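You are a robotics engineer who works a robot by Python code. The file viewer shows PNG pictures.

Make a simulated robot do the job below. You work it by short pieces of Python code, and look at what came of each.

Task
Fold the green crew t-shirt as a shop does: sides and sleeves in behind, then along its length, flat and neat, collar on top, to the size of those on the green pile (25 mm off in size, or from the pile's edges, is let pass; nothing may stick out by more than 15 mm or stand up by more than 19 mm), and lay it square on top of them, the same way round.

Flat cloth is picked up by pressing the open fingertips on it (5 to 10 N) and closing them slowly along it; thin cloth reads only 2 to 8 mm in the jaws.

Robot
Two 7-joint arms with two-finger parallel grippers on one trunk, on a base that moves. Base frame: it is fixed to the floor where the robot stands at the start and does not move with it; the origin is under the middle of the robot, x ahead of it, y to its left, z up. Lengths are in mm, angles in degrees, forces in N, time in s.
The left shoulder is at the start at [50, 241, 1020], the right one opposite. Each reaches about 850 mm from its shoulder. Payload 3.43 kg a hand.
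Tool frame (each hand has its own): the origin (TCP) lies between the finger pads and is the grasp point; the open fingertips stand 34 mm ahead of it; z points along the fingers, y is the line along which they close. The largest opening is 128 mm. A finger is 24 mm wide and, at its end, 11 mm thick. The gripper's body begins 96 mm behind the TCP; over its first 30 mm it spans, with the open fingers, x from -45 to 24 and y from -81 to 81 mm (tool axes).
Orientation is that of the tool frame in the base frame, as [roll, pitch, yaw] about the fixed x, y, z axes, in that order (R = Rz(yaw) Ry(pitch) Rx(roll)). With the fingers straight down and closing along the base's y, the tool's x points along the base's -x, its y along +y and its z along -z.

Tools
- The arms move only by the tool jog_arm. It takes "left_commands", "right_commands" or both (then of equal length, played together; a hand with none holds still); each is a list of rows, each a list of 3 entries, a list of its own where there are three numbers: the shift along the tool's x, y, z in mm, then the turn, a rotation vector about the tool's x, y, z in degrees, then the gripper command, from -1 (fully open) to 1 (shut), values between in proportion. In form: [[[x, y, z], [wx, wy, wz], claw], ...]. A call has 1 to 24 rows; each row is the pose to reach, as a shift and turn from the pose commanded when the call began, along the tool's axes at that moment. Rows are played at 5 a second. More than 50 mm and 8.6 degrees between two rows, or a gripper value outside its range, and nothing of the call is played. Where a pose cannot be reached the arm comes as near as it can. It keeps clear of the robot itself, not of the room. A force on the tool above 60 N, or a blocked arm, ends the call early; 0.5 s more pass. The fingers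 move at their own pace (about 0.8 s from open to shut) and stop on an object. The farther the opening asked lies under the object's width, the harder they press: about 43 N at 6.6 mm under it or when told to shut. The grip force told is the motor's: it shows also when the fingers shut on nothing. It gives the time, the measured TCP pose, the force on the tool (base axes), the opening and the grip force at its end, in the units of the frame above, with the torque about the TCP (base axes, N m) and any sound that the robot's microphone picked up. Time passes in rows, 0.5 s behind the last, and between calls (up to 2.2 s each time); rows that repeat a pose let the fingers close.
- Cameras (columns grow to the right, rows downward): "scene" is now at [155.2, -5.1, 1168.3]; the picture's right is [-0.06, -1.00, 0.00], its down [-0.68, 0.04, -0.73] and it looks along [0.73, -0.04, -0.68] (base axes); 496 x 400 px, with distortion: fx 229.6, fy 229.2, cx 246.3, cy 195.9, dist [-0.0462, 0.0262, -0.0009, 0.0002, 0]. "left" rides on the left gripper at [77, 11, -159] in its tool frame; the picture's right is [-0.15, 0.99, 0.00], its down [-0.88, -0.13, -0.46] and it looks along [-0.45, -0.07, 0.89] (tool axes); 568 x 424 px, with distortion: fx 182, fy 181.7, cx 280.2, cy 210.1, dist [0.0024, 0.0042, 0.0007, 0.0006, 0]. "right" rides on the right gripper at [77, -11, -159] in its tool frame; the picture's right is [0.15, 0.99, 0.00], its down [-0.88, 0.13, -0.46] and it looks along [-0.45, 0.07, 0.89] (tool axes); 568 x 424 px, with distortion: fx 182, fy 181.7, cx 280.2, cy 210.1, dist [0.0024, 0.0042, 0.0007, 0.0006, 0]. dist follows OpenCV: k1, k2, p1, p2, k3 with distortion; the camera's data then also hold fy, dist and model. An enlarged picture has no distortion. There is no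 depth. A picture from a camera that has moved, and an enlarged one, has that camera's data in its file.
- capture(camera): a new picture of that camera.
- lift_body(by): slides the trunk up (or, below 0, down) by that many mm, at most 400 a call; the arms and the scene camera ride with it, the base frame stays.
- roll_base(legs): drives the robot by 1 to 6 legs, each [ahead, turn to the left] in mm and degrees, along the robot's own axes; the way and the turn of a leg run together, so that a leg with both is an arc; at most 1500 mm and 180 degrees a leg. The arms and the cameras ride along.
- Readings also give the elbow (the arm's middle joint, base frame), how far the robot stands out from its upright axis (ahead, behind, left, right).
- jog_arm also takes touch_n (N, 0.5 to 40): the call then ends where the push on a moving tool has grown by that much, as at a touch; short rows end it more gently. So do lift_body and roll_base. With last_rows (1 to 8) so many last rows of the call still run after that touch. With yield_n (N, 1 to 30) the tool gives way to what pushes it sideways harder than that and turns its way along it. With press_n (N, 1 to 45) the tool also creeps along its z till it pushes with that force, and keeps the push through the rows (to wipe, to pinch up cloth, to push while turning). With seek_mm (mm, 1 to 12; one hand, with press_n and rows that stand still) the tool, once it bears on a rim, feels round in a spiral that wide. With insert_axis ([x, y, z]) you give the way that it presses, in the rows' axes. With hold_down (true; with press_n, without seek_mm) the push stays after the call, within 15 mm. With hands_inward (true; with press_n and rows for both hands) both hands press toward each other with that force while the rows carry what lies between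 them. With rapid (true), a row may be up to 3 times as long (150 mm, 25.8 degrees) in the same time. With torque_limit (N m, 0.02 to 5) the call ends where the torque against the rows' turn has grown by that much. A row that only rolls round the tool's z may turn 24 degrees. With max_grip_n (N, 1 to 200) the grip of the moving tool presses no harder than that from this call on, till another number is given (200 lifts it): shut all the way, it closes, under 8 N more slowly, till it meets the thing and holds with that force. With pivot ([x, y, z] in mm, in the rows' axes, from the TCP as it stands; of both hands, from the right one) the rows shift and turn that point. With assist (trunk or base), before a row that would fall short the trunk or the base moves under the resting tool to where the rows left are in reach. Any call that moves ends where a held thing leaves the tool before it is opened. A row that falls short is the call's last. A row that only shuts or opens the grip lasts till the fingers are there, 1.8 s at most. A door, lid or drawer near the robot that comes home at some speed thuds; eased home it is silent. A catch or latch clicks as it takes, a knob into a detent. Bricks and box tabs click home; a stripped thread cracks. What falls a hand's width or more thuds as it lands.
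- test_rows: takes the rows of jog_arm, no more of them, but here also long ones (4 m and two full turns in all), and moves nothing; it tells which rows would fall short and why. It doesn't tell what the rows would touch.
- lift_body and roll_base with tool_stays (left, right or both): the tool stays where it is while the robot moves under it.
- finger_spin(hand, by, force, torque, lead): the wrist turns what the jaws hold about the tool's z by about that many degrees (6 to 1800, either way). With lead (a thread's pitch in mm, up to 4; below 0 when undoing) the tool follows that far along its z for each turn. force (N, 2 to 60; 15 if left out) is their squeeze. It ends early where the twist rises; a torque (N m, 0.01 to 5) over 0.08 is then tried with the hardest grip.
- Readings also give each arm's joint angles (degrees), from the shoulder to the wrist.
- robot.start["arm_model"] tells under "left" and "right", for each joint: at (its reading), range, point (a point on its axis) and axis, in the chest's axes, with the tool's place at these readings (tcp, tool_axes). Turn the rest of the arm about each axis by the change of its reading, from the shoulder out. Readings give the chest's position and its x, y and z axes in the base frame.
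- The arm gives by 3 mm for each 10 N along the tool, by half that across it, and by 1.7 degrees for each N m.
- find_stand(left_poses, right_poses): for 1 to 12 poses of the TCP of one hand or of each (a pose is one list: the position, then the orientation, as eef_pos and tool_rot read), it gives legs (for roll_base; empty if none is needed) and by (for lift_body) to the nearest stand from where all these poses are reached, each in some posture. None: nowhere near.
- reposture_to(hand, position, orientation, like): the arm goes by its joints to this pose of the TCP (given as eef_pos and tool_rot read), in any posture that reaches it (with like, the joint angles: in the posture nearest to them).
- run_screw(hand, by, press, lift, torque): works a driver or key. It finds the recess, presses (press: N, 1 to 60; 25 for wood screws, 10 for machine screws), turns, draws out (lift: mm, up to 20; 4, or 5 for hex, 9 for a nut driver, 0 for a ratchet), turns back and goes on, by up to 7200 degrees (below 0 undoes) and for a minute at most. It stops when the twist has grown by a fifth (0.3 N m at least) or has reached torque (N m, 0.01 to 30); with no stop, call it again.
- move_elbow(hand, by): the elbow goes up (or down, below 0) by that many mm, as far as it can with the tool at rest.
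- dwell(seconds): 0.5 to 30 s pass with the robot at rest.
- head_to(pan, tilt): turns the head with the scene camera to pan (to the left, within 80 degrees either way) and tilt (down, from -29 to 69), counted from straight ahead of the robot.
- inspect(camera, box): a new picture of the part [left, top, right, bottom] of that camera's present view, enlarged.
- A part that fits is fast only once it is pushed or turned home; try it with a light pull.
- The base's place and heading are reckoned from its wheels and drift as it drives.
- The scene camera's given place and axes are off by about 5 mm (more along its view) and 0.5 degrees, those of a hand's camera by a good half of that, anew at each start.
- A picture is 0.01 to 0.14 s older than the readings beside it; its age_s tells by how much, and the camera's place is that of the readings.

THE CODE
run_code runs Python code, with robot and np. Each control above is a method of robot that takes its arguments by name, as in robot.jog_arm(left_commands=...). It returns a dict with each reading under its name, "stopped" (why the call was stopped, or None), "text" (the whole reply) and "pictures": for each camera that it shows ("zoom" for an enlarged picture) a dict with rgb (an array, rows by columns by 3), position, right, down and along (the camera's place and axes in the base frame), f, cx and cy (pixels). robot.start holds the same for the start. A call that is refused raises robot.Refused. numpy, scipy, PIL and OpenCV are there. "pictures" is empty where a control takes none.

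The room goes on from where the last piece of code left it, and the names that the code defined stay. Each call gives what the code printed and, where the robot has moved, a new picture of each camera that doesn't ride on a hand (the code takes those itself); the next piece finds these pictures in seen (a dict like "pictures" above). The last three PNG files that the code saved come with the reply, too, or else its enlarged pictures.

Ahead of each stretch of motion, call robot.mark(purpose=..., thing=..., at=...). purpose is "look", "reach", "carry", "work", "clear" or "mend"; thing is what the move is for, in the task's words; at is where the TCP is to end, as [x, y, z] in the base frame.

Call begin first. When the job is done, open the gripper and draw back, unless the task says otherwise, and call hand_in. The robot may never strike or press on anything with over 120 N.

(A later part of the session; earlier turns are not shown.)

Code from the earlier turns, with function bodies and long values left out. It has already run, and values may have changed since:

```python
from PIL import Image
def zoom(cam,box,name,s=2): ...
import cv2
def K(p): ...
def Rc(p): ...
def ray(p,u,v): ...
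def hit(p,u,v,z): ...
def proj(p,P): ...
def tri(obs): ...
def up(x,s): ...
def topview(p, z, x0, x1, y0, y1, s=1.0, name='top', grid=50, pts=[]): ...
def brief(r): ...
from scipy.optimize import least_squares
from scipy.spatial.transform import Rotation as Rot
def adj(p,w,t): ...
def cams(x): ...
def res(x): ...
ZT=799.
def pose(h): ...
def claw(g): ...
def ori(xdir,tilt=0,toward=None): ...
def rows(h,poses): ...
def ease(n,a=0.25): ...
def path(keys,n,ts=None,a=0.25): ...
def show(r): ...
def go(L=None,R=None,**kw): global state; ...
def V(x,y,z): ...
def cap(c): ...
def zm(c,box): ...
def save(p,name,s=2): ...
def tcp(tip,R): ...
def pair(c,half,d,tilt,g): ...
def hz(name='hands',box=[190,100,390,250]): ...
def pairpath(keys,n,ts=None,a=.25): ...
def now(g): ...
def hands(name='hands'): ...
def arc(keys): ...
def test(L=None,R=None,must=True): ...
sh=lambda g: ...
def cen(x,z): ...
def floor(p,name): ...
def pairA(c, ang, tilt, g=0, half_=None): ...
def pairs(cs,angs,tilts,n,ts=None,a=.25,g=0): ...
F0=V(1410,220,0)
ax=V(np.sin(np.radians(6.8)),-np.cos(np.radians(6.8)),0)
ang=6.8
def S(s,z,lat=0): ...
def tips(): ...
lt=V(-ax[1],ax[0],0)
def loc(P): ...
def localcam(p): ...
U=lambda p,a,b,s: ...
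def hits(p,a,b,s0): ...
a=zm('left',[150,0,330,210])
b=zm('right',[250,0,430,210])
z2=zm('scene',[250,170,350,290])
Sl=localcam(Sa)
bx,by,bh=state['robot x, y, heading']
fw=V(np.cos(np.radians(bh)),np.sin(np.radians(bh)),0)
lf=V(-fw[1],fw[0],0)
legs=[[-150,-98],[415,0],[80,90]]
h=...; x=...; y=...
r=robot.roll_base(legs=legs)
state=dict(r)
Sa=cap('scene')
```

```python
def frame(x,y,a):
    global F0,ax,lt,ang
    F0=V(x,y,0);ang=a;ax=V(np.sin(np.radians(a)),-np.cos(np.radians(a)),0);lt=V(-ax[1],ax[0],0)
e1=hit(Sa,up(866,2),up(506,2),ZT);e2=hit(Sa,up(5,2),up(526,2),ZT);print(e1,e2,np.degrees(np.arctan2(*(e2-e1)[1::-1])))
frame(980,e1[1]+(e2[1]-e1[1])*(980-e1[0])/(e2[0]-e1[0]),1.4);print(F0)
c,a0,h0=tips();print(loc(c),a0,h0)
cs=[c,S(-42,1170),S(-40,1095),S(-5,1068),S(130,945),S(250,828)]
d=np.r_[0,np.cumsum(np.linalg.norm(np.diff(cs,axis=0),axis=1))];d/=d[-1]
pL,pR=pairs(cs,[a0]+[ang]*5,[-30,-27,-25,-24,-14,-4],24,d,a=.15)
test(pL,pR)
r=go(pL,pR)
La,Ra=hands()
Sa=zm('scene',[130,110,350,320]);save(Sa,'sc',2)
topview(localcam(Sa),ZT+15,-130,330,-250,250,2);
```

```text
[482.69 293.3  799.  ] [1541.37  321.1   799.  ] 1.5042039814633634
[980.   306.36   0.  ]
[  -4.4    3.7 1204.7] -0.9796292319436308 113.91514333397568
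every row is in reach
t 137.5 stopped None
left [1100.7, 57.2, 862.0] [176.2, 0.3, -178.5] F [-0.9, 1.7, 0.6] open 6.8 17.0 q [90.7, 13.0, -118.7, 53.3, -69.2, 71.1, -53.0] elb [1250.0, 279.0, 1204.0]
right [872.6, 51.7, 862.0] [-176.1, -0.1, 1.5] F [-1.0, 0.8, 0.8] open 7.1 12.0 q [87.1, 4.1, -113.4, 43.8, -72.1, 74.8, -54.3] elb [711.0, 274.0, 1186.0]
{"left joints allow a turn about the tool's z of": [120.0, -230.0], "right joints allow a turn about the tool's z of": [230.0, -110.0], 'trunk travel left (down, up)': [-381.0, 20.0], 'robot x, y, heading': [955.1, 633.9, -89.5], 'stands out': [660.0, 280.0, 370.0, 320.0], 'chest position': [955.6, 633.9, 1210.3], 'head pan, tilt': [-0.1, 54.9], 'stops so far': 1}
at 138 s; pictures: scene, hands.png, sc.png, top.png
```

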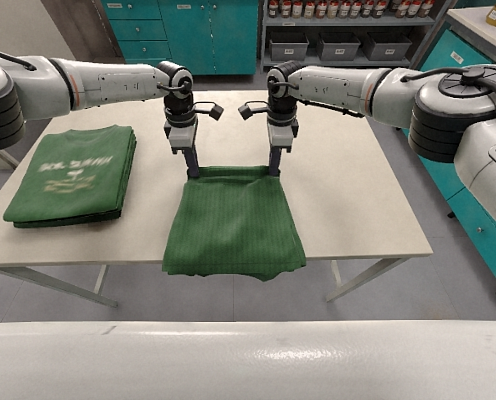

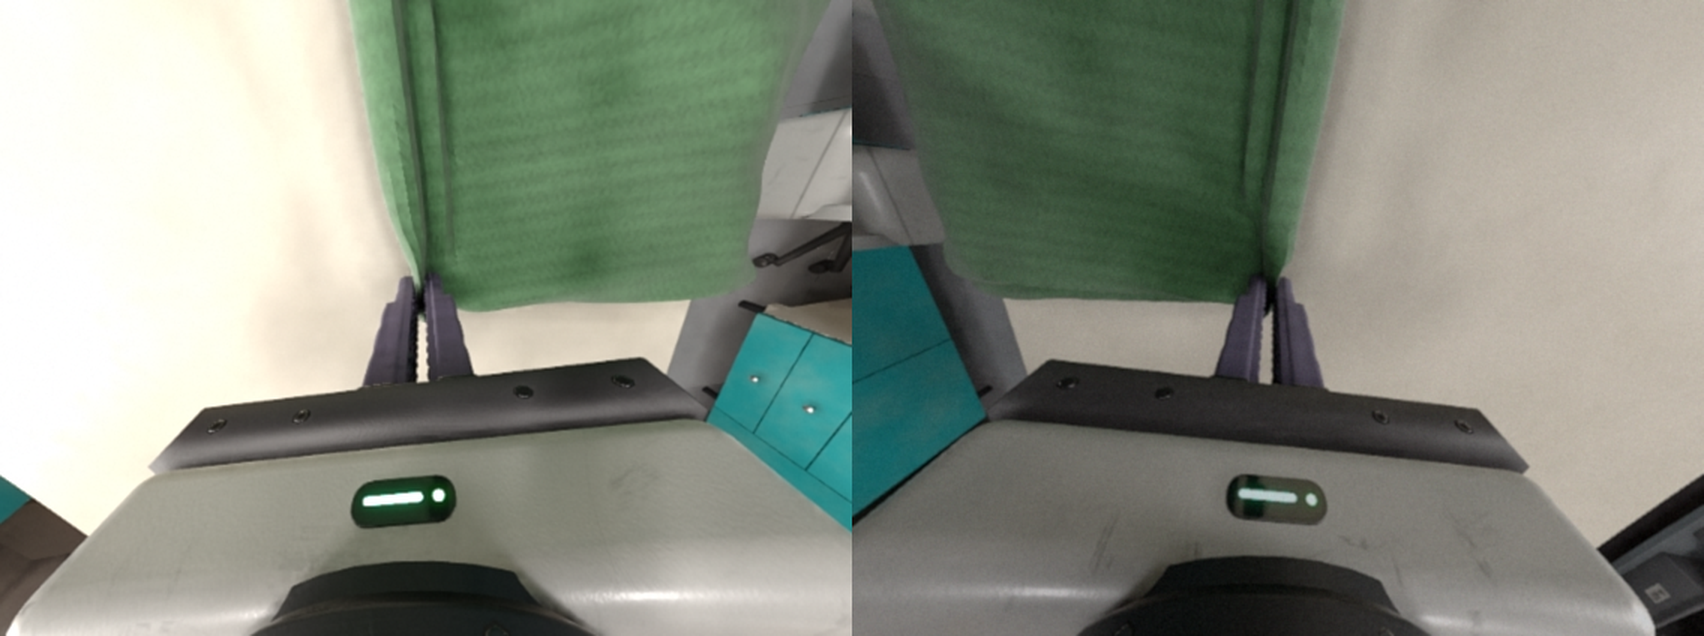

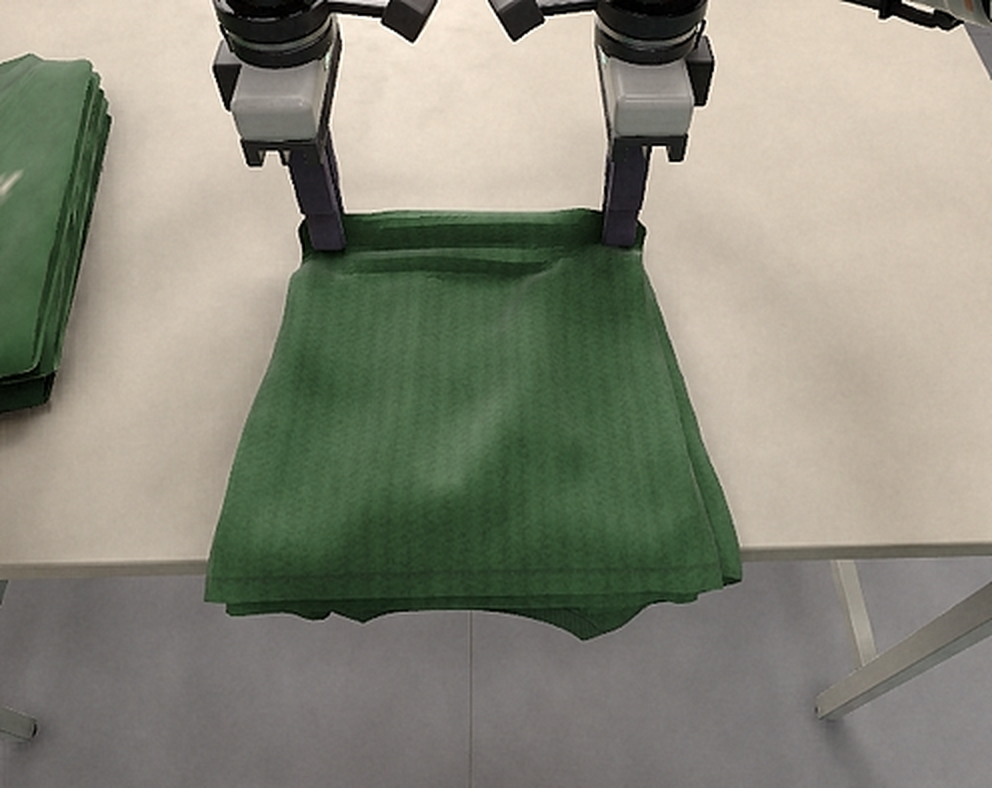

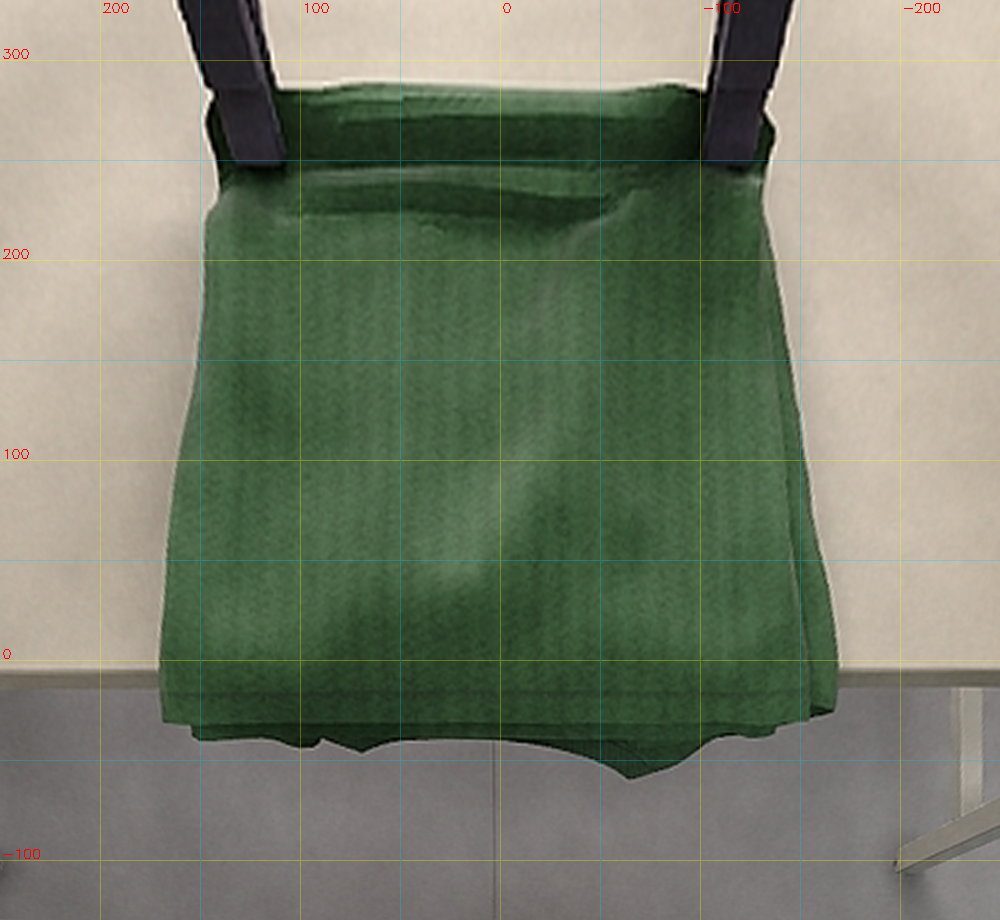

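```python
c,a0,h0=tips()
pL,pR=pairs([c,S(259,821)],[a0,ang],[-4,-4],2)
k=(pL[-1],pR[-1]);ko=tuple((p,R,30) for p,R,g in k)
k1=pairA(S(268,900),ang,0,40,half_=125)
qL,qR=pairpath([ko,k1],4)
pL+= [ko[0]]*3+qL;pR+=[ko[1]]*3+qR
test(pL,pR)
robot.mark(purpose='mend',thing='green crew t-shirt, let go of the fold',at=k1[0][0].round().tolist())
r=go(pL,pR)
Sa=zm('scene',[130,110,350,320]);save(Sa,'sc',2)
save(zm('scene',[155,230,315,300]),'z0',3)
topview(localcam(Sa),ZT+20,-130,330,-250,250,2);
```

```text
every row is in reach
t 141.9 stopped None
left [1112.7, 41.1, 934.2] [179.8, -0.4, -178.5] F [1.1, 2.0, 0.7] open 40.8 0.0 q [99.1, 16.8, -118.2, 58.4, -68.0, 73.5, -52.5] elb [1270.0, 285.0, 1248.0]
right [862.2, 35.2, 934.2] [-179.9, 0.2, 1.3] F [-1.6, 0.4, 0.1] open 41.1 0.1 q [95.1, 7.9, -111.7, 50.1, -72.5, 77.7, -51.9] elb [691.0, 274.0, 1229.0]
{"left joints allow a turn about the tool's z of": [120.0, -230.0], "right joints allow a turn about the tool's z of": [230.0, -120.0], 'trunk travel left (down, up)': [-381.0, 20.0], 'robot x, y, heading': [955.1, 633.9, -89.5], 'stands out': [660.0, 280.0, 390.0, 340.0], 'chest position': [955.6, 633.9, 1209.4], 'head pan, tilt': [-0.1, 54.9], 'stops so far': 1}
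at 142 s; pictures: scene, sc.png, z0.png, top.png
```

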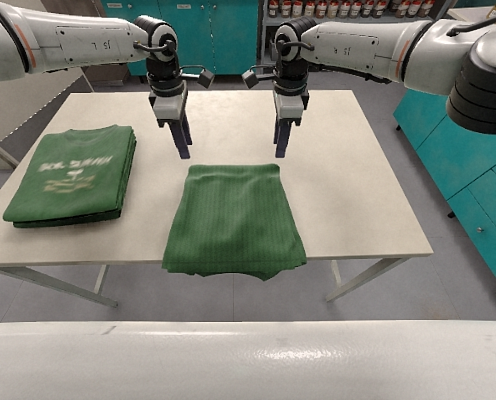

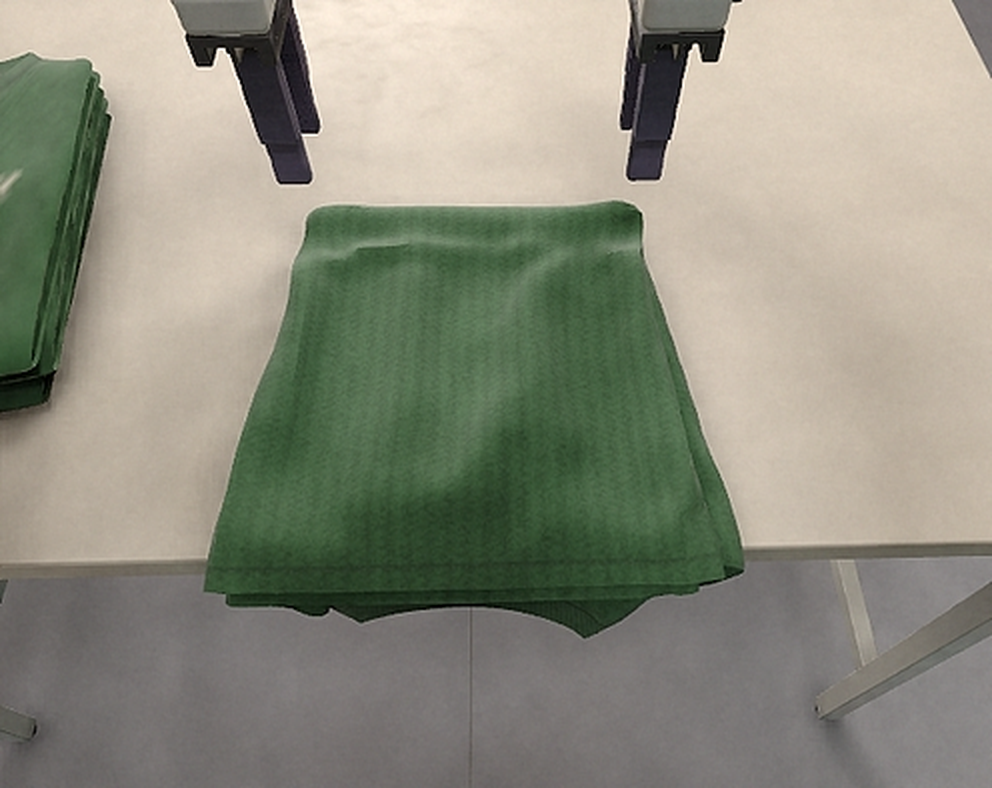

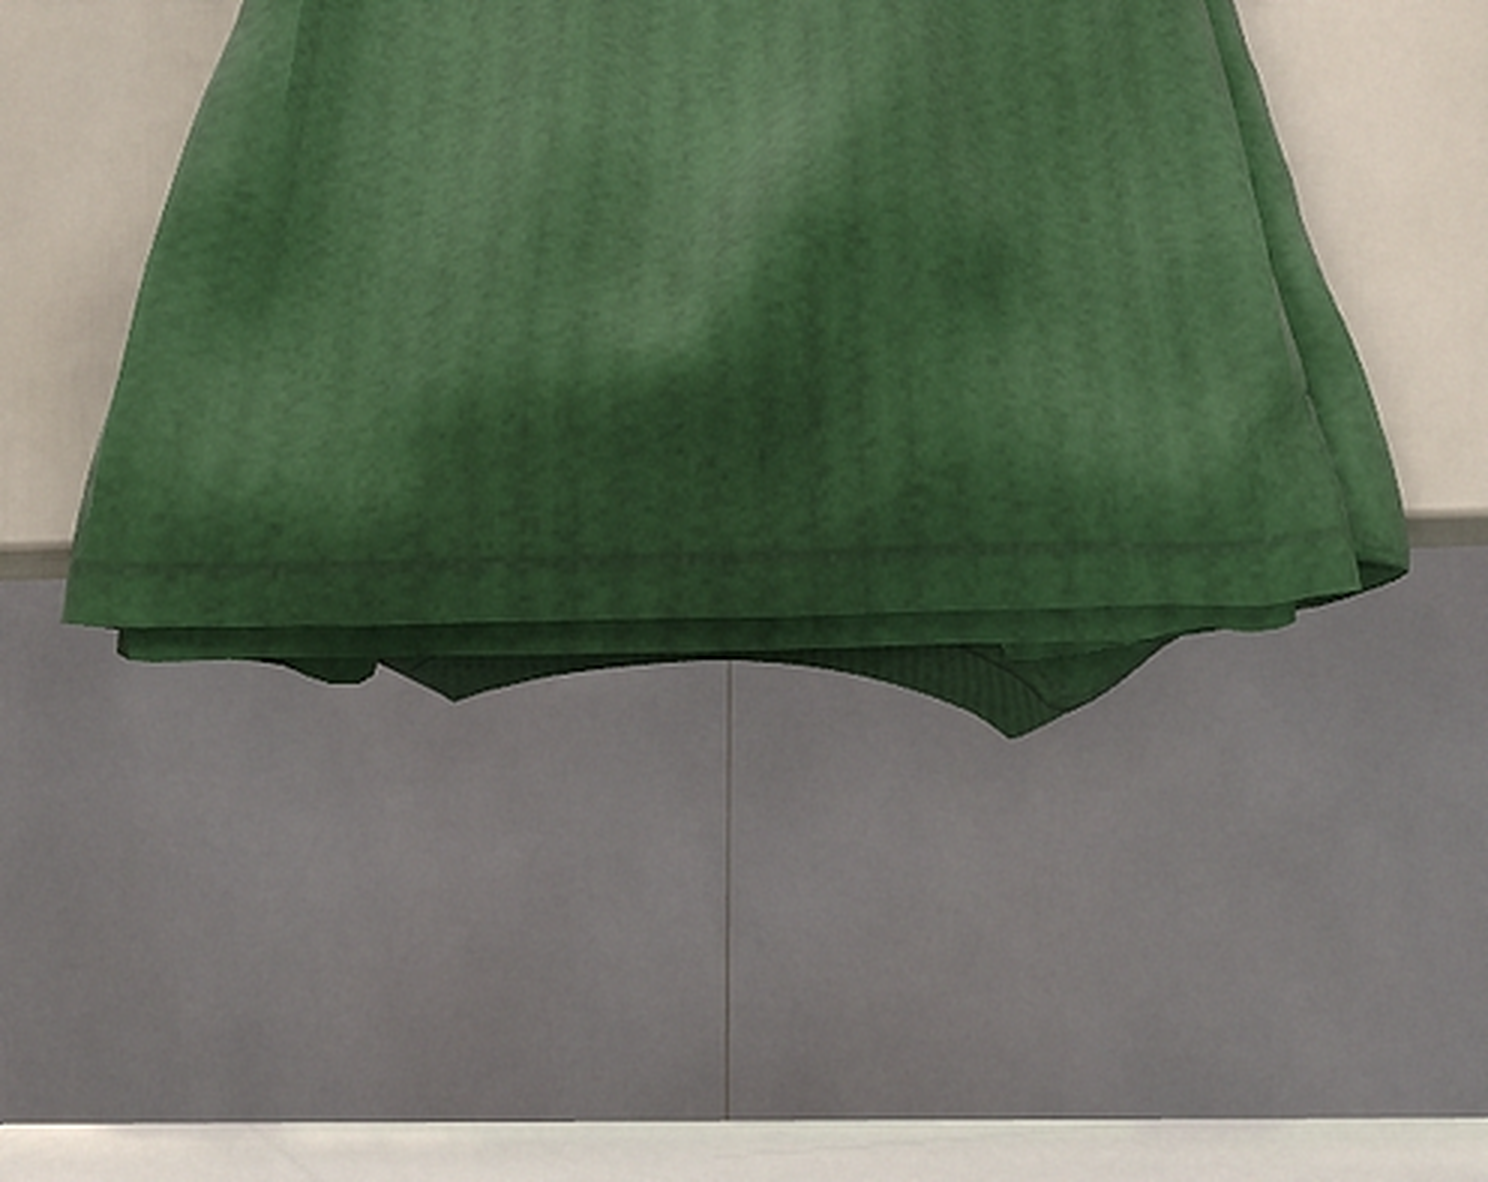

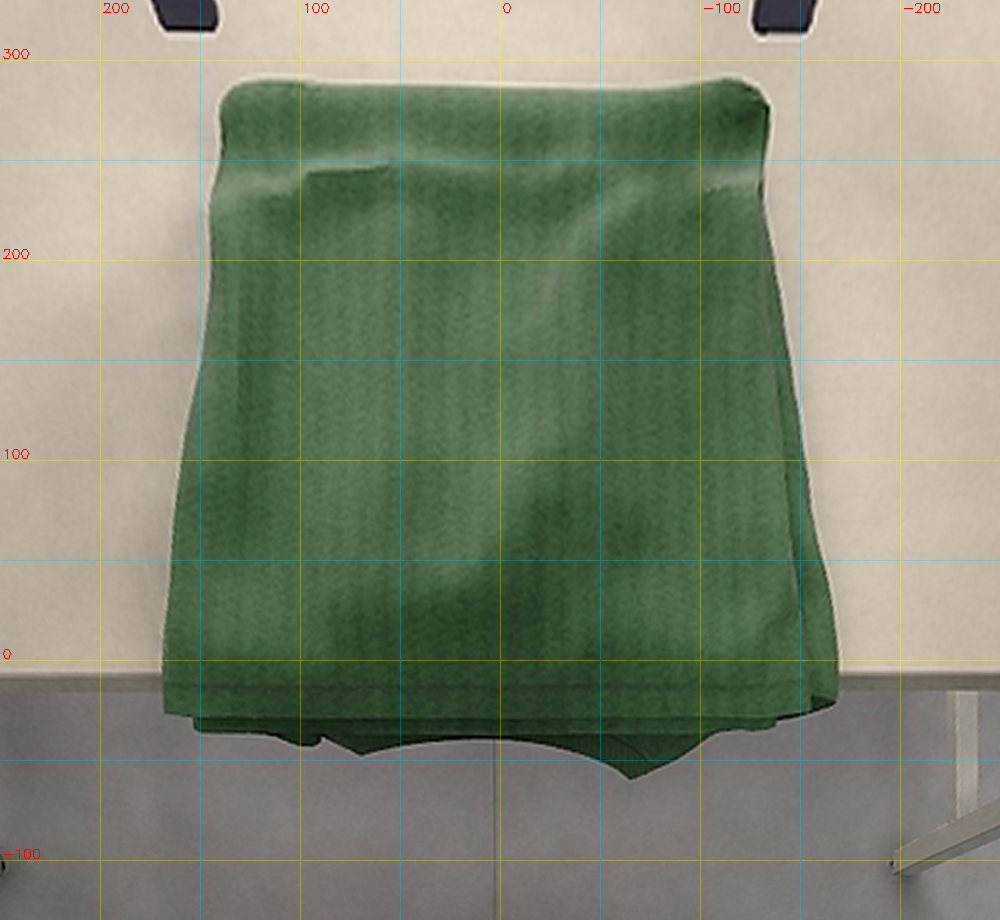

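```python
La,Ra=hands()
a=zm('left',[280,0,568,230]);b=zm('right',[0,0,288,230])
Image.fromarray(np.hstack([a['rgb'],b['rgb']])).resize((1988,742),Image.LANCZOS).save('hz.png')
def stereo(cams,s0,s1,l0,l1,zs=np.arange(795,860,1.0),sc=1.0,win=21):
    cs=[localcam(c) for c in cams];best=None;cost=[]
    for z in zs:
        ims=[]
        for c in cs:
            g=topview(c,z,s0,s1,l0,l1,sc,None,0).astype(np.float32)[...,1];m=g>0
            g=cv2.GaussianBlur(g,(0,0),1.0*sc);g=np.log(g+5);g=g-cv2.GaussianBlur(g,(0,0),6*sc);ims.append(g*cv2.erode(m.astype(np.uint8),np.ones((15,15))))
        tot=0
        B=lambda x:cv2.GaussianBlur(x,(0,0),win*sc/2)
        for i in range(len(ims)):
            for j in range(i):
                tot=tot+B(ims[i]*ims[j])/np.sqrt((B(ims[i]**2)+1e-5)*(B(ims[j]**2)+1e-5))
        cost.append(tot)
    cost=np.array(cost);return zs[cost.argmax(0)],cost.max(0)
Z,Q=stereo([La,Ra,Sa],-40,300,-170,170)
np.set_printoptions(linewidth=200)
print((Z[10::20,10::20]-ZT).astype(int));print(Q[10::40,10::40].round(1))
```

```text
[[36 21 20 19 16 15 15 15 15 15 15 17 -4 25 28 37 20]
 [20 24 21 20 18 16 17 17 17 18 -4 19 21 26 28 28 25]
 [17 24 23 26 26 28 27 23 21 22 24 23 21 27 26 25 22]
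 [60 -3 27 27 27 28 29 24 21 22 22 23 23 31 32 -2  0]
 [ 0  7 29 29 27 27 27 23 20 20 22 27 26 25 16 -2  0]
 [11 18 32 31 37 26 23 20 20 26 31 33 18 26 24 10 -4]
 [44 51 56 51 51 43 42 21 21 25 26 -4 35 37 32 11  6]
 [37 41 50 57 50 42 33 24 20 23 17 19 35 30 31 16  7]
 [37 38 44 58 53 47 47 23 22 29  7 11 18 19 31 17  1]
 [44 44 45 58 38 42 42 22 26 30 30 -1 18 17 46 17  7]
 [53 54 59 48 39 39 37 33 28 29 29 23 18 50 45 28 12]
 [53 59 38 38 38 37 32 29 30 39 39 26 18 33 34 17  8]
 [43 60 33 38 38 38 28 26 30 32  9 21 18 18 24 17 12]
 [19 36 35 34 54 29 27 26 -3 -1  1 21 20 19 25 24 18]
 [19 23 15 37 36 29 28 27 20 -4 11 11 17 15 20 22 19]
 [22  1 -2 14  9  9  7  6  6  8 11 13 17 15 15  3  2]
 [12  3 -2 47 47 47  7  6  5  5 46 47 47 47  1  4  2]]
[[0.8 0.9 1.1 2.4 2.5 2.1 0.7 0.8 0.4]
 [0.1 0.3 0.8 1.6 2.4 1.5 0.7 0.8 0.2]
 [0.2 0.4 0.6 1.4 1.8 1.3 0.6 0.6 0.3]
 [0.7 0.6 0.5 0.4 1.5 1.3 0.6 0.8 0.9]
 [0.9 0.6 0.5 0.7 1.6 0.8 0.6 0.8 0.9]
 [0.9 0.6 0.5 0.8 1.2 0.8 0.6 0.8 0.9]
 [0.6 0.3 0.4 0.5 0.9 0.4 0.6 0.7 0.9]
 [0.6 0.2 0.2 0.2 0.6 0.4 0.5 0.4 0.7]
 [0.2 0.5 0.8 0.2 0.7 0.3 0.4 0.5 0.4]]
at 142 s; pictures: hands.png, hz.png
```

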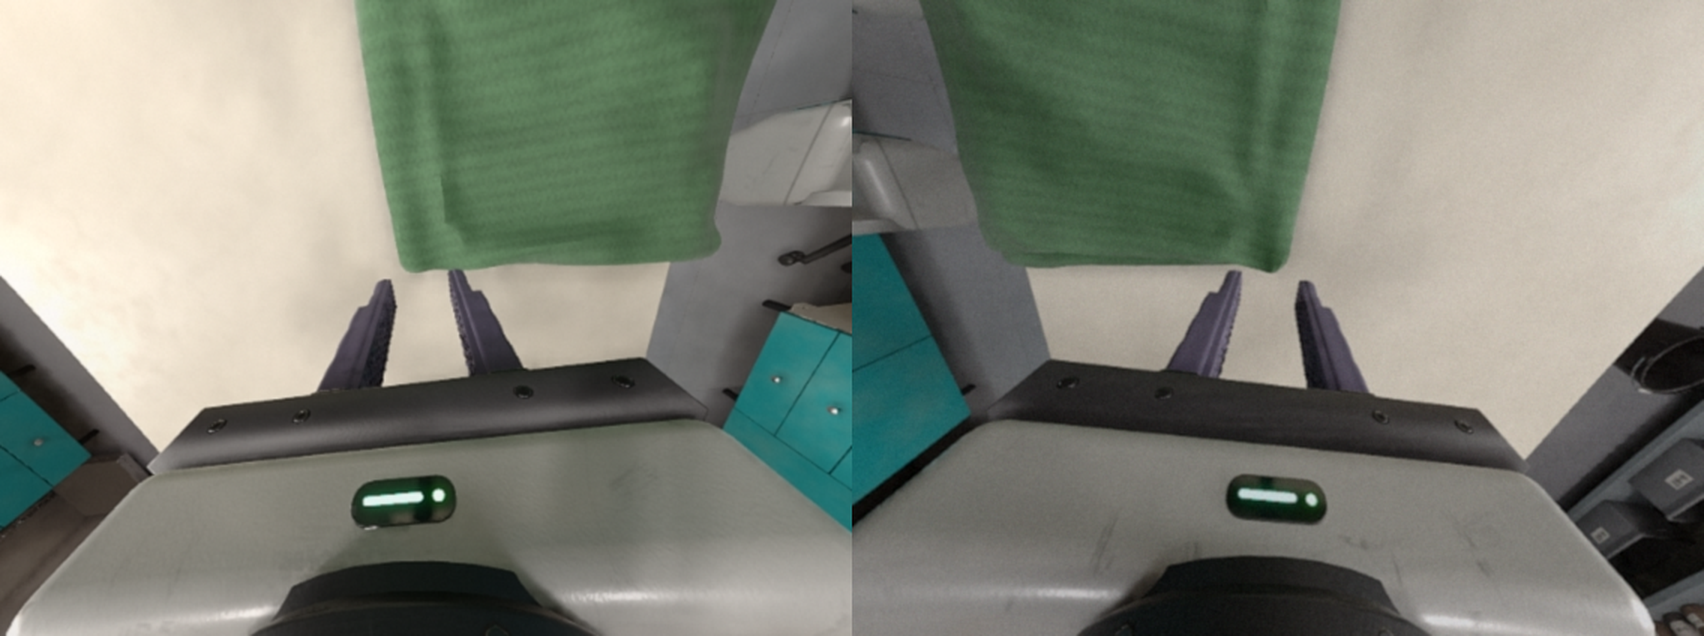

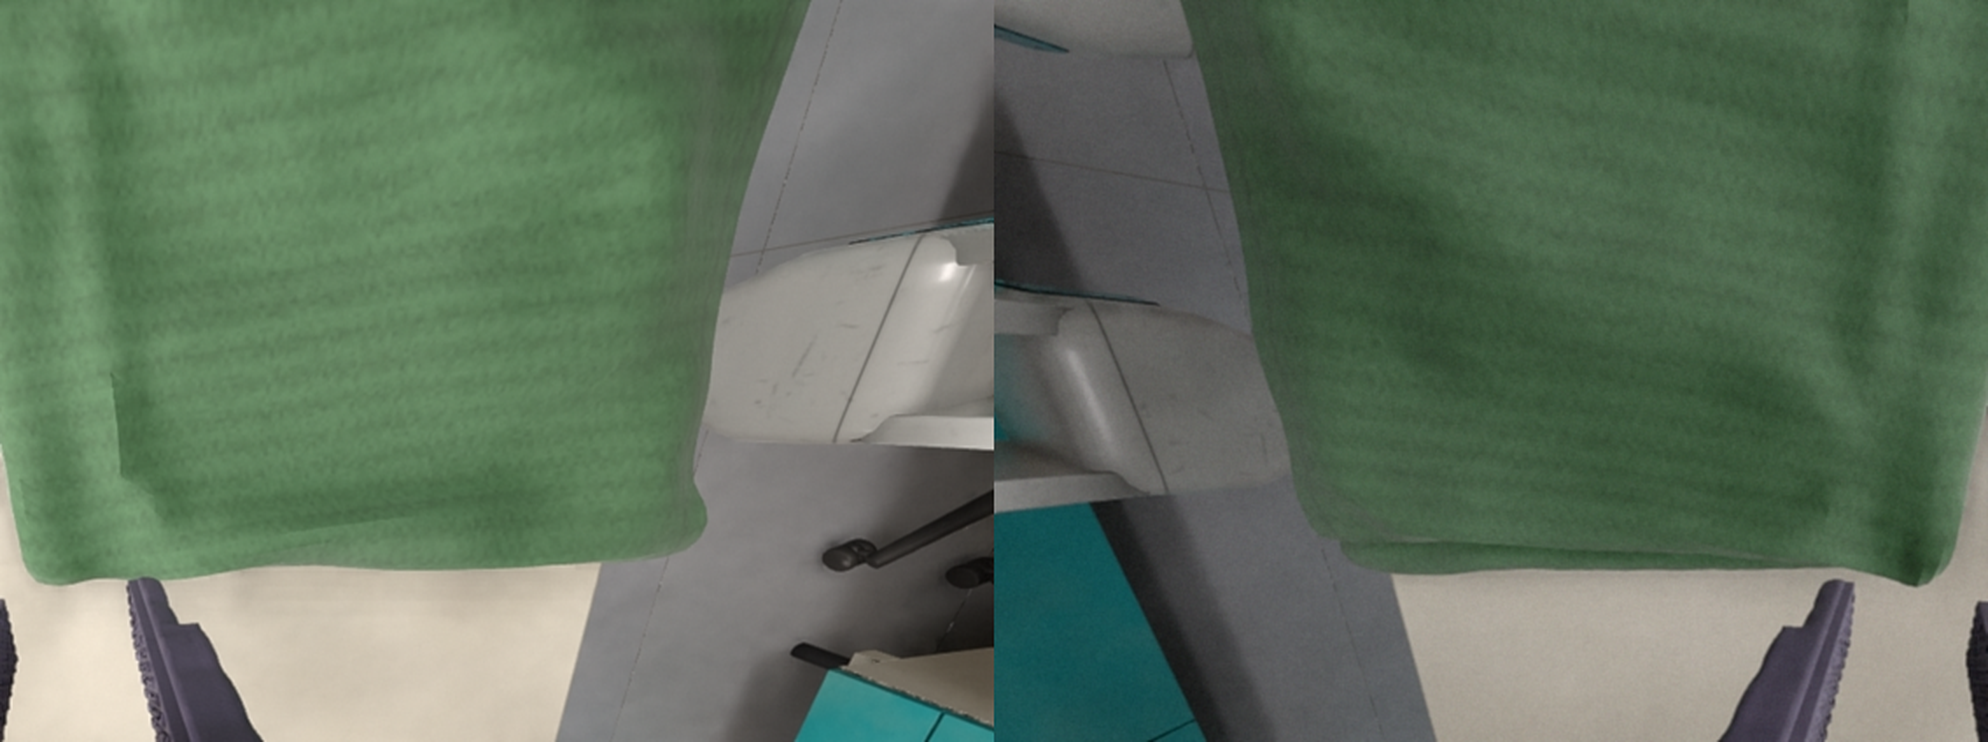

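```python
def flat(side,psi,tau):
    # side +1 left, -1 right; fingers ahead, yawed inward by psi, dipped by tau; camera on the inner side
    p,t=np.radians([psi,tau]);z=np.cos(t)*np.cos(p)*ax-side*np.cos(t)*np.sin(p)*lt-np.sin(t)*V(0,0,1)
    x=-np.sin(p)*ax-side*np.cos(p)*lt
    return Rot.from_matrix(np.array([x,np.cross(z,x),z]).T)
def K_(s,lat,z,R,g): return (tcp(S(s,z,lat),R),R,g)
def tip1(h): p,R=pose(h);return loc(p+R.apply([0,0,34]))
kL=[(*pose('left'),40),K_(90,170,915,flat(1,25,60),46),K_(-60,185,880,flat(1,58,22),50),K_(-70,185,ZT+25,flat(1,62,12),50)]
kR=[(*pose('right'),40),K_(90,-170,915,flat(-1,25,60),46),K_(-65,-170,880,flat(-1,58,22),50),K_(-80,-165,ZT+25,flat(-1,62,12),50)]
pL,pR=path(kL,22,[0,.4,.85,1],.15),path(kR,22,[0,.4,.85,1],.15)
test(pL,pR,False)
```

```text
left hand would fall short: row 11, 12, 13, 14, 15, 16, 17, 18, 19, 20 (row 11: joint 4 at its end (1 is at the shoulder); short by 24.0 mm and 6.0 degrees; another posture of the arm reaches the last pose; with assist the robot looks for a place from which the rows are in reach)
right hand would fall short: row 11, 12, 13, 14, 15, 16, 17, 18, 19, 20, 21, 22 (row 11: joint 4 at its end (1 is at the shoulder); short by 16.0 mm and 4.0 degrees; another posture of the arm reaches the last pose; with assist the robot looks for a place from which the rows are in reach)
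at 142 s; pictures: scene
```

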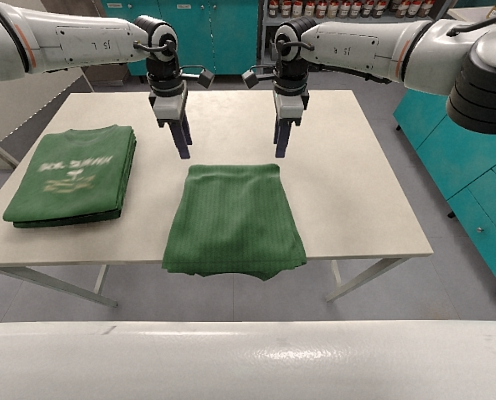

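```python
for psi in(62,72):
  kL=[(*pose('left'),40),K_(200,185,890,flat(1,80,35),46),K_(40,195,865,flat(1,78,16),50),K_(-60,190,850,flat(1,psi,12),50),K_(-70,185,ZT+25,flat(1,psi,12),50)]
  kR=[(*pose('right'),40),K_(200,-185,890,flat(-1,80,35),46),K_(40,-195,865,flat(-1,78,16),50),K_(-65,-180,850,flat(-1,psi,12),50),K_(-80,-170,ZT+25,flat(-1,psi,12),50)]
  for kk in(kL,kR): print([loc(k[0]+k[1].apply([0,0,-96]))[2]-81*abs(k[1].apply([0,1,0])[2])-ZT for k in kk])
  pL,pR=path(kL,24,[0,.45,.72,.9,1],.1),path(kR,24,[0,.45,.72,.9,1],.1)
  test(pL,pR,False)
```

```text
[np.float64(230.91726412560865), np.float64(99.24868441259173), np.float64(23.93780262899611), np.float64(-1.2299556594382466), np.float64(-27.229955659438247)]
[np.float64(231.05862926364648), np.float64(99.24868441259173), np.float64(23.93780262899611), np.float64(-1.2299556594382466), np.float64(-27.229955659438247)]
left hand would fall short: row 17, 18, 19, 20, 21, 22, 23, 24 (row 17: joint 7 at its end (1 is at the shoulder); short by 28.0 mm and 3.0 degrees; another posture of the arm reaches the last pose; with assist the robot looks for a place from which the rows are in reach)
right hand would fall short: row 18, 19, 20, 21, 22, 23, 24 (row 18: joint 7 at its end (1 is at the shoulder); short by 21.0 mm and 3.0 degrees; another posture of the arm reaches the last pose; with assist the robot looks for a place from which the rows are in reach)
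[np.float64(230.91726412560865), np.float64(99.24868441259173), np.float64(23.93780262899611), np.float64(-1.2299556594382466), np.float64(-27.229955659438247)]
[np.float64(231.05862926364648), np.float64(99.24868441259173), np.float64(23.93780262899611), np.float64(-1.2299556594382466), np.float64(-27.229955659438247)]
left hand would fall short: row 17, 18, 19, 20, 21, 22, 23, 24 (row 17: joint 7 at its end (1 is at the shoulder); short by 28.0 mm and 3.0 degrees; another posture of the arm reaches the last pose; with assist the robot looks for a place from which the rows are in reach)
right hand would fall short: row 17, 18, 19, 20, 21, 22, 23, 24 (row 17: joint 7 at its end (1 is at the shoulder); short by 6.0 mm and 1.0 degrees; another posture of the arm reaches the last pose; with assist the robot looks for a place from which the rows are in reach)
at 142 s; pictures: scene
```

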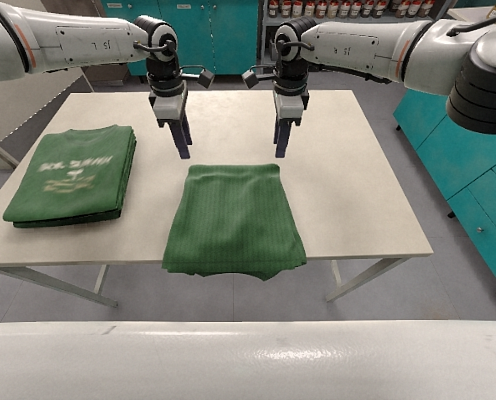

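```python
AM=robot.start['arm_model']
def fk(h,q):
    m=AM[h];R=np.eye(3);t=np.zeros(3);pts=[]
    for i in range(7):
        a=np.array(m['axis'][i]);p=np.array(m['point'][i]);pts.append(R@p+t)
        Ri=Rot.from_rotvec(a/np.linalg.norm(a)*np.radians(q[i]-m['at'][i])).as_matrix()
        t=t+R@(p-Ri@p);R=R@Ri
    return R@np.array(m['tcp'])+t,R@np.array(m['tool_axes']).T,pts
def chest(fwd=0,dz=0,side=0):
    M=np.array(state['chest axes']).T;return np.array(state['chest position'])+M@V(fwd,side,dz),M
def ik(h,p,R,q0,ch=None,wq=.02):
    c,M=ch or chest();pt=M.T@(p-c);Rt=M.T@R.as_matrix();rg=np.array(AM[h]['range']);mid=rg.mean(1);hw=(rg[:,1]-rg[:,0])/2
    def f(q):
        a,B,_=fk(h,q);return np.r_[a-pt,Rot.from_matrix(B@Rt.T).as_rotvec(degrees=True)*4,wq*(q-q0),1.5*((q-mid)/hw)**6]
    s=least_squares(f,np.clip(q0,rg[:,0]+.5,rg[:,1]-.5),bounds=(rg[:,0],rg[:,1]));return s.x,np.linalg.norm(s.fun[:6])
def track(h,ps,ch=None,every=1):
    q=np.array(state[h+'_joint angles'])
    for i,k in enumerate(ps):
        q,e=ik(h,k[0],k[1],q,ch)
        if i%every==every-1 or i==len(ps)-1: print(i+1,q.round(),round(e,1),fk(h,q)[2][3].round())
c,M=chest();print(c+M@fk('left',state['left_joint angles'])[0],state['left_eef_pos'])
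track('left',pL,every=3)
print('back 150, psi 20')
kL=[(*pose('left'),40),K_(-70,130,ZT+25,flat(1,20,15),50)]
track('left',path(kL,12),chest(-170),3)
```

```text
[1113.21   41.1   933.63] [1112.7, 41.1, 934.2]
3 [  94.   34. -105.   76.  -82.   65.  -65.] 0.0 [317. 400.  12.]
6 [ 83.  51. -95.  87. -79.  52. -98.] 0.0 [257. 471. -26.]
9 [  64.   60.  -77.   85.  -61.   52. -146.] 0.0 [208. 499. -71.]
12 [  27.   50.  -26.   81.  -69.   73. -168.] 0.0 [ 159.  472. -177.]
15 [  -0.   33.   10.   92.  -80.   88. -171.] 0.0 [  69.  413. -258.]
18 [  -9.   10.   36.  103.  -90.  109. -172.] 12.9 [  17.  306. -302.]
21 [ -18.    0.   45.  111.  -89.  115. -172.] 30.5 [ -34.  256. -299.]
24 [ -21.    1.   42.  110.  -90.  112. -172.] 47.2 [ -48.  262. -294.]
back 150, psi 20
3 [  88.    8. -106.   31.  -80.   66.  -69.] 0.0 [359. 263. -17.]
6 [  81.   42. -104.  102. -137.   51.  -17.] 0.0 [289. 435. -42.]
9 [ -19.   -7.   -1.  123. -162.   46. -115.] 0.0 [ -33.  206. -297.]
12 [ -36.    9.   -7.  120. -133.   11. -135.] 0.0 [-113.  289. -260.]
at 142 s; pictures: none, as the robot has not moved
```

```python
for back,tau,psi in[(130,30,25),(170,30,30),(200,25,30),(200,20,40)]:
    print('back',back,tau,psi)
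    ch=chest(-back);p0,R0=pose('left');p0=p0-ax*back
    kL=[(p0,R0,40),K_(-70,120,ZT+25,flat(1,psi,tau),50)]
    track('left',path(kL,12),ch,4)
```

```text
back 130 30 25
4 [  93.   38. -107.  101. -105.   63.  -28.] 0.0 [305. 418.   5.]
8 [  22.   52.  -55.  132. -164.   66.  -36.] 2.5 [ 137.  475. -185.]
12 [ -39.   -3.    0.  133. -148.   42. -131.] 0.0 [-129.  224. -253.]
back 170 30 30
4 [  92.   38. -107.   98. -103.   62.  -32.] 0.0 [307. 415.   4.]
8 [  60.   58.  -94.  127. -161.   53.  -18.] 0.0 [207. 493. -92.]
12 [ -28.   11.   -3.  128. -147.   43. -119.] 0.0 [ -76.  300. -278.]
back 200 25 30
4 [  92.   37. -107.   97. -104.   60.  -32.] 0.0 [308. 415.   3.]
8 [  52.   57.  -85.  123. -164.   50.  -21.] 0.1 [ 197.  491. -112.]
12 [ -24.   15.   -5.  122. -142.   35. -120.] 0.0 [ -54.  319. -282.]
back 200 20 40
4 [  91.   40. -107.   98. -104.   58.  -35.] 0.0 [301. 424.  -1.]
8 [  39.   60.  -72.  121. -160.   38.  -35.] 0.0 [ 163.  501. -128.]
12 [ -14.   47.  -26.  114. -130.    9. -108.] 0.0 [  16.  463. -215.]
at 142 s; pictures: none, as the robot has not moved
```

```python
for back,dz,tau,psi in[(0,-200,25,60),(80,-200,25,55),(130,-200,25,45),(130,-250,20,45),(200,-250,15,35),(130,-150,30,50)]:
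    ch=chest(-back,dz);p0,R0=pose('left');p0=p0-ax*back
    kL=[(p0,R0,40),K_(-40,120,ZT+15,flat(1,psi,tau),50)]
    print('back',back,dz,tau,psi,end=' ');track('left',path(kL,10),ch,10)
```

```text
back 0 -200 25 60 10 [  97.  114. -125.  144.  -44.   30. -168.] 36.3 [-58. 532. -24.]
back 80 -200 25 55 10 [  79.   98. -103.  144.  -74.   11. -126.] 9.7 [ 26. 551.   0.]
back 130 -200 25 45 10 [  74.   89.  -97.  144. -152.   16.  -43.] 7.4 [ 72. 551.  -9.]
back 130 -250 20 45 10 [  83.   93.  -99.  144. -129.   11.  -62.] 16.4 [ 53. 552.  -3.]
back 200 -250 15 35 10 [  11.   69.  -24.  142. -157.   33.  -45.] 0.1 [  90.  527. -115.]
back 130 -150 30 50 10 [  69.   85.  -97.  139. -141.   16.  -59.] 0.0 [ 91. 549. -18.]
at 142 s; pictures: none, as the robot has not moved
```

```python
for back,dz,tau,psi in[(270,-180,20,35),(270,-230,20,35),(270,-230,15,45),(300,-230,15,30)]:
    ch=chest(-back,dz);p0,R0=pose('left');p0=p0-ax*back
    kL=[(p0,R0,40),K_(-60,150,ZT+15,flat(1,psi,tau),50)]
    print('back',back,dz,tau,psi,end=' ');track('left',path(kL,10),ch,10)
robot.mark(purpose='mend',thing='green crew t-shirt, take the hem half to open it',at=S(-90,830,170).round().tolist())
r=robot.roll_base(legs=[[-270,0]]);state=dict(r)
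r=robot.lift_body(by=-220,tool_stays='both');state=dict(r);show(r)
Sa=cap('scene')
z2=zm('scene',[160,85,320,175]);save(z2,'z0',3)
```

```text
back 270 -180 20 35 10 [  21.   68.  -39.  127. -151.   24.  -53.] 0.0 [ 110.  524. -113.]
back 270 -230 20 35 10 [  56.   77.  -69.  130. -152.   24.  -37.] 0.0 [127. 539. -44.]
back 270 -230 15 45 10 [  75.   79.  -93.  122. -124.    2.  -68.] 0.0 [124. 542. -22.]
back 300 -230 15 30 10 [  23.   62.  -33.  127. -154.   32.  -51.] 0.0 [ 126.  508. -139.]
t 147.9 stopped None
left [1117.1, 312.6, 934.8] [179.7, -0.4, -178.2] F [-0.7, 0.1, 0.4] open 40.8 0.0 q [116.5, 12.0, -112.1, 44.6, -60.2, 97.8, -59.1] elb [1247.0, 579.0, 1120.0]
right [867.2, 305.2, 935.1] [-179.9, 0.2, 1.6] F [-0.5, 1.8, 0.9] open 41.1 0.1 q [112.6, 1.3, -105.2, 32.8, -65.8, 101.5, -60.2] elb [731.0, 564.0, 1104.0]
{'trunk travel left (down, up)': [-161.0, 240.0], 'robot x, y, heading': [958.6, 903.8, -89.5], 'stands out': [660.0, 280.0, 360.0, 300.0], 'chest position': [956.8, 904.3, 989.9], 'head pan, tilt': [-0.1, 54.9], 'stops so far': 1}
at 148 s; pictures: scene, z0.png
```

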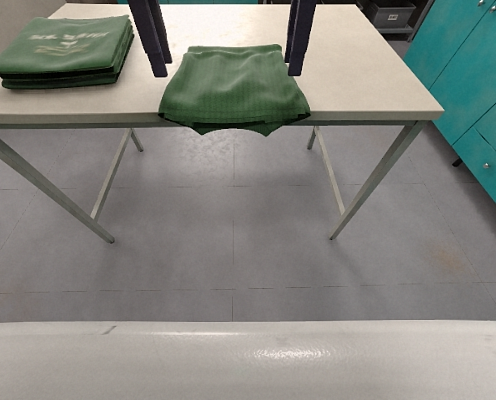

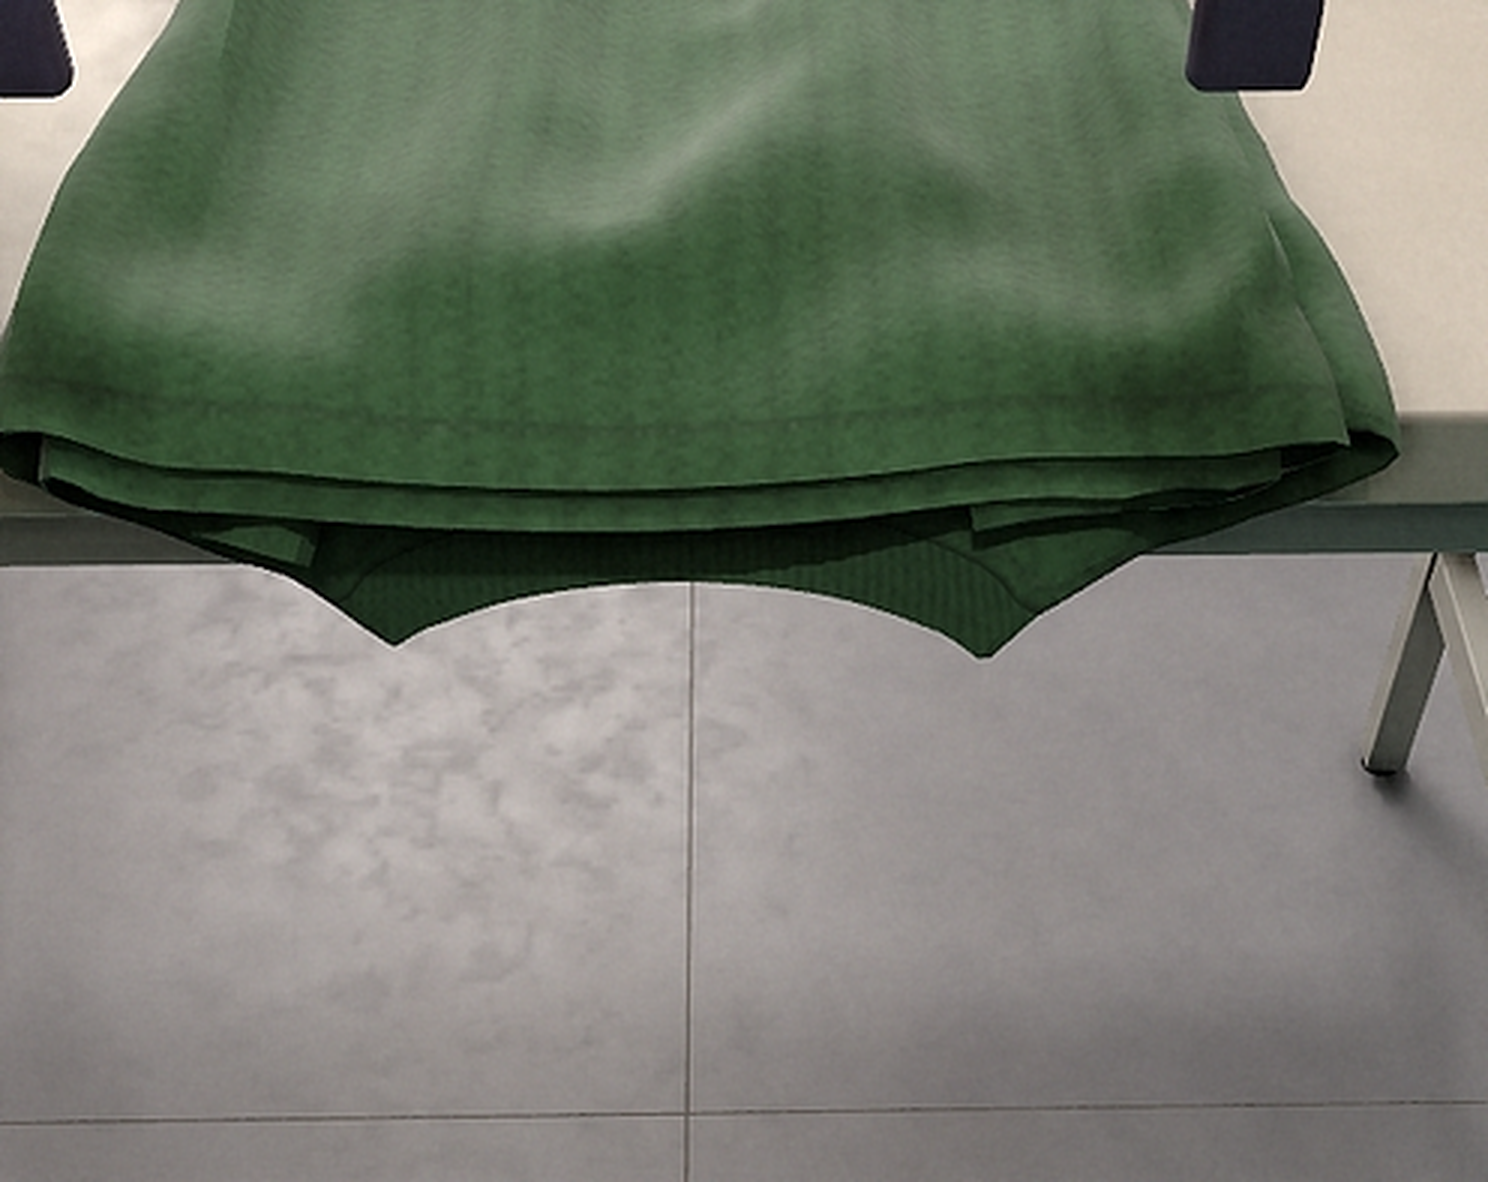

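```python
e1=hit(Sa,443,110.5,ZT);e2=hit(Sa,3,114,ZT);print(e1,e2,loc(e1),loc(e2))
PSI,TAU=42,22
kL=[(*pose('left'),40),K_(-60,135,890,flat(1,40,50),44),K_(-85,135,ZT+12,flat(1,PSI,TAU),44)]
kR=[(*pose('right'),40),K_(-60,-130,890,flat(-1,40,50),44),K_(-85,-125,ZT+12,flat(-1,PSI,TAU),44)]
pL,pR=path(kL,15,[0,.58,1],.15),path(kR,15,[0,.58,1],.15)
test(pL,pR)
r=go(pL,pR)
La,Ra=hands()
a=zm('left',[180,0,400,215]);b=zm('right',[170,0,390,215])
Image.fromarray(np.hstack([a['rgb'],b['rgb']])).resize((1988,742),Image.LANCZOS).save('hz.png')
z2=zm('scene',[140,85,340,185]);save(z2,'z0',3)
```

```text
[489.52 290.51 799.  ] [1514.8   320.87  799.  ] [   3.9 -490.7  799. ] [ -1.4 535.  799. ]
every row is in reach
t 151.4 stopped None
left [1133.4, 418.4, 823.3] [-112.0, 0.1, 139.4] F [-1.5, 2.2, 0.5] open 43.9 0.1 q [87.4, 77.8, -104.4, 130.3, -151.7, 15.4, -36.2] elb [1498.0, 775.0, 981.0]
right [831.1, 411.3, 822.9] [111.9, 0.1, 43.6] F [0.2, -0.9, 0.4] open 44.0 0.0 q [80.4, 70.5, -96.6, 129.8, -154.9, 20.8, -32.9] elb [431.9, 730.0, 967.0]
{"left joints allow a turn about the tool's z of": [150.0, -300.0], "right joints allow a turn about the tool's z of": [290.0, -150.0], 'trunk travel left (down, up)': [-161.0, 240.0], 'robot x, y, heading': [958.6, 903.8, -89.5], 'stands out': [530.0, 280.0, 600.0, 590.0], 'chest position': [956.8, 904.1, 989.4], 'head pan, tilt': [-0.1, 54.9], 'stops so far': 1}
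at 151 s; pictures: scene, hands.png, hz.png, z0.png
```

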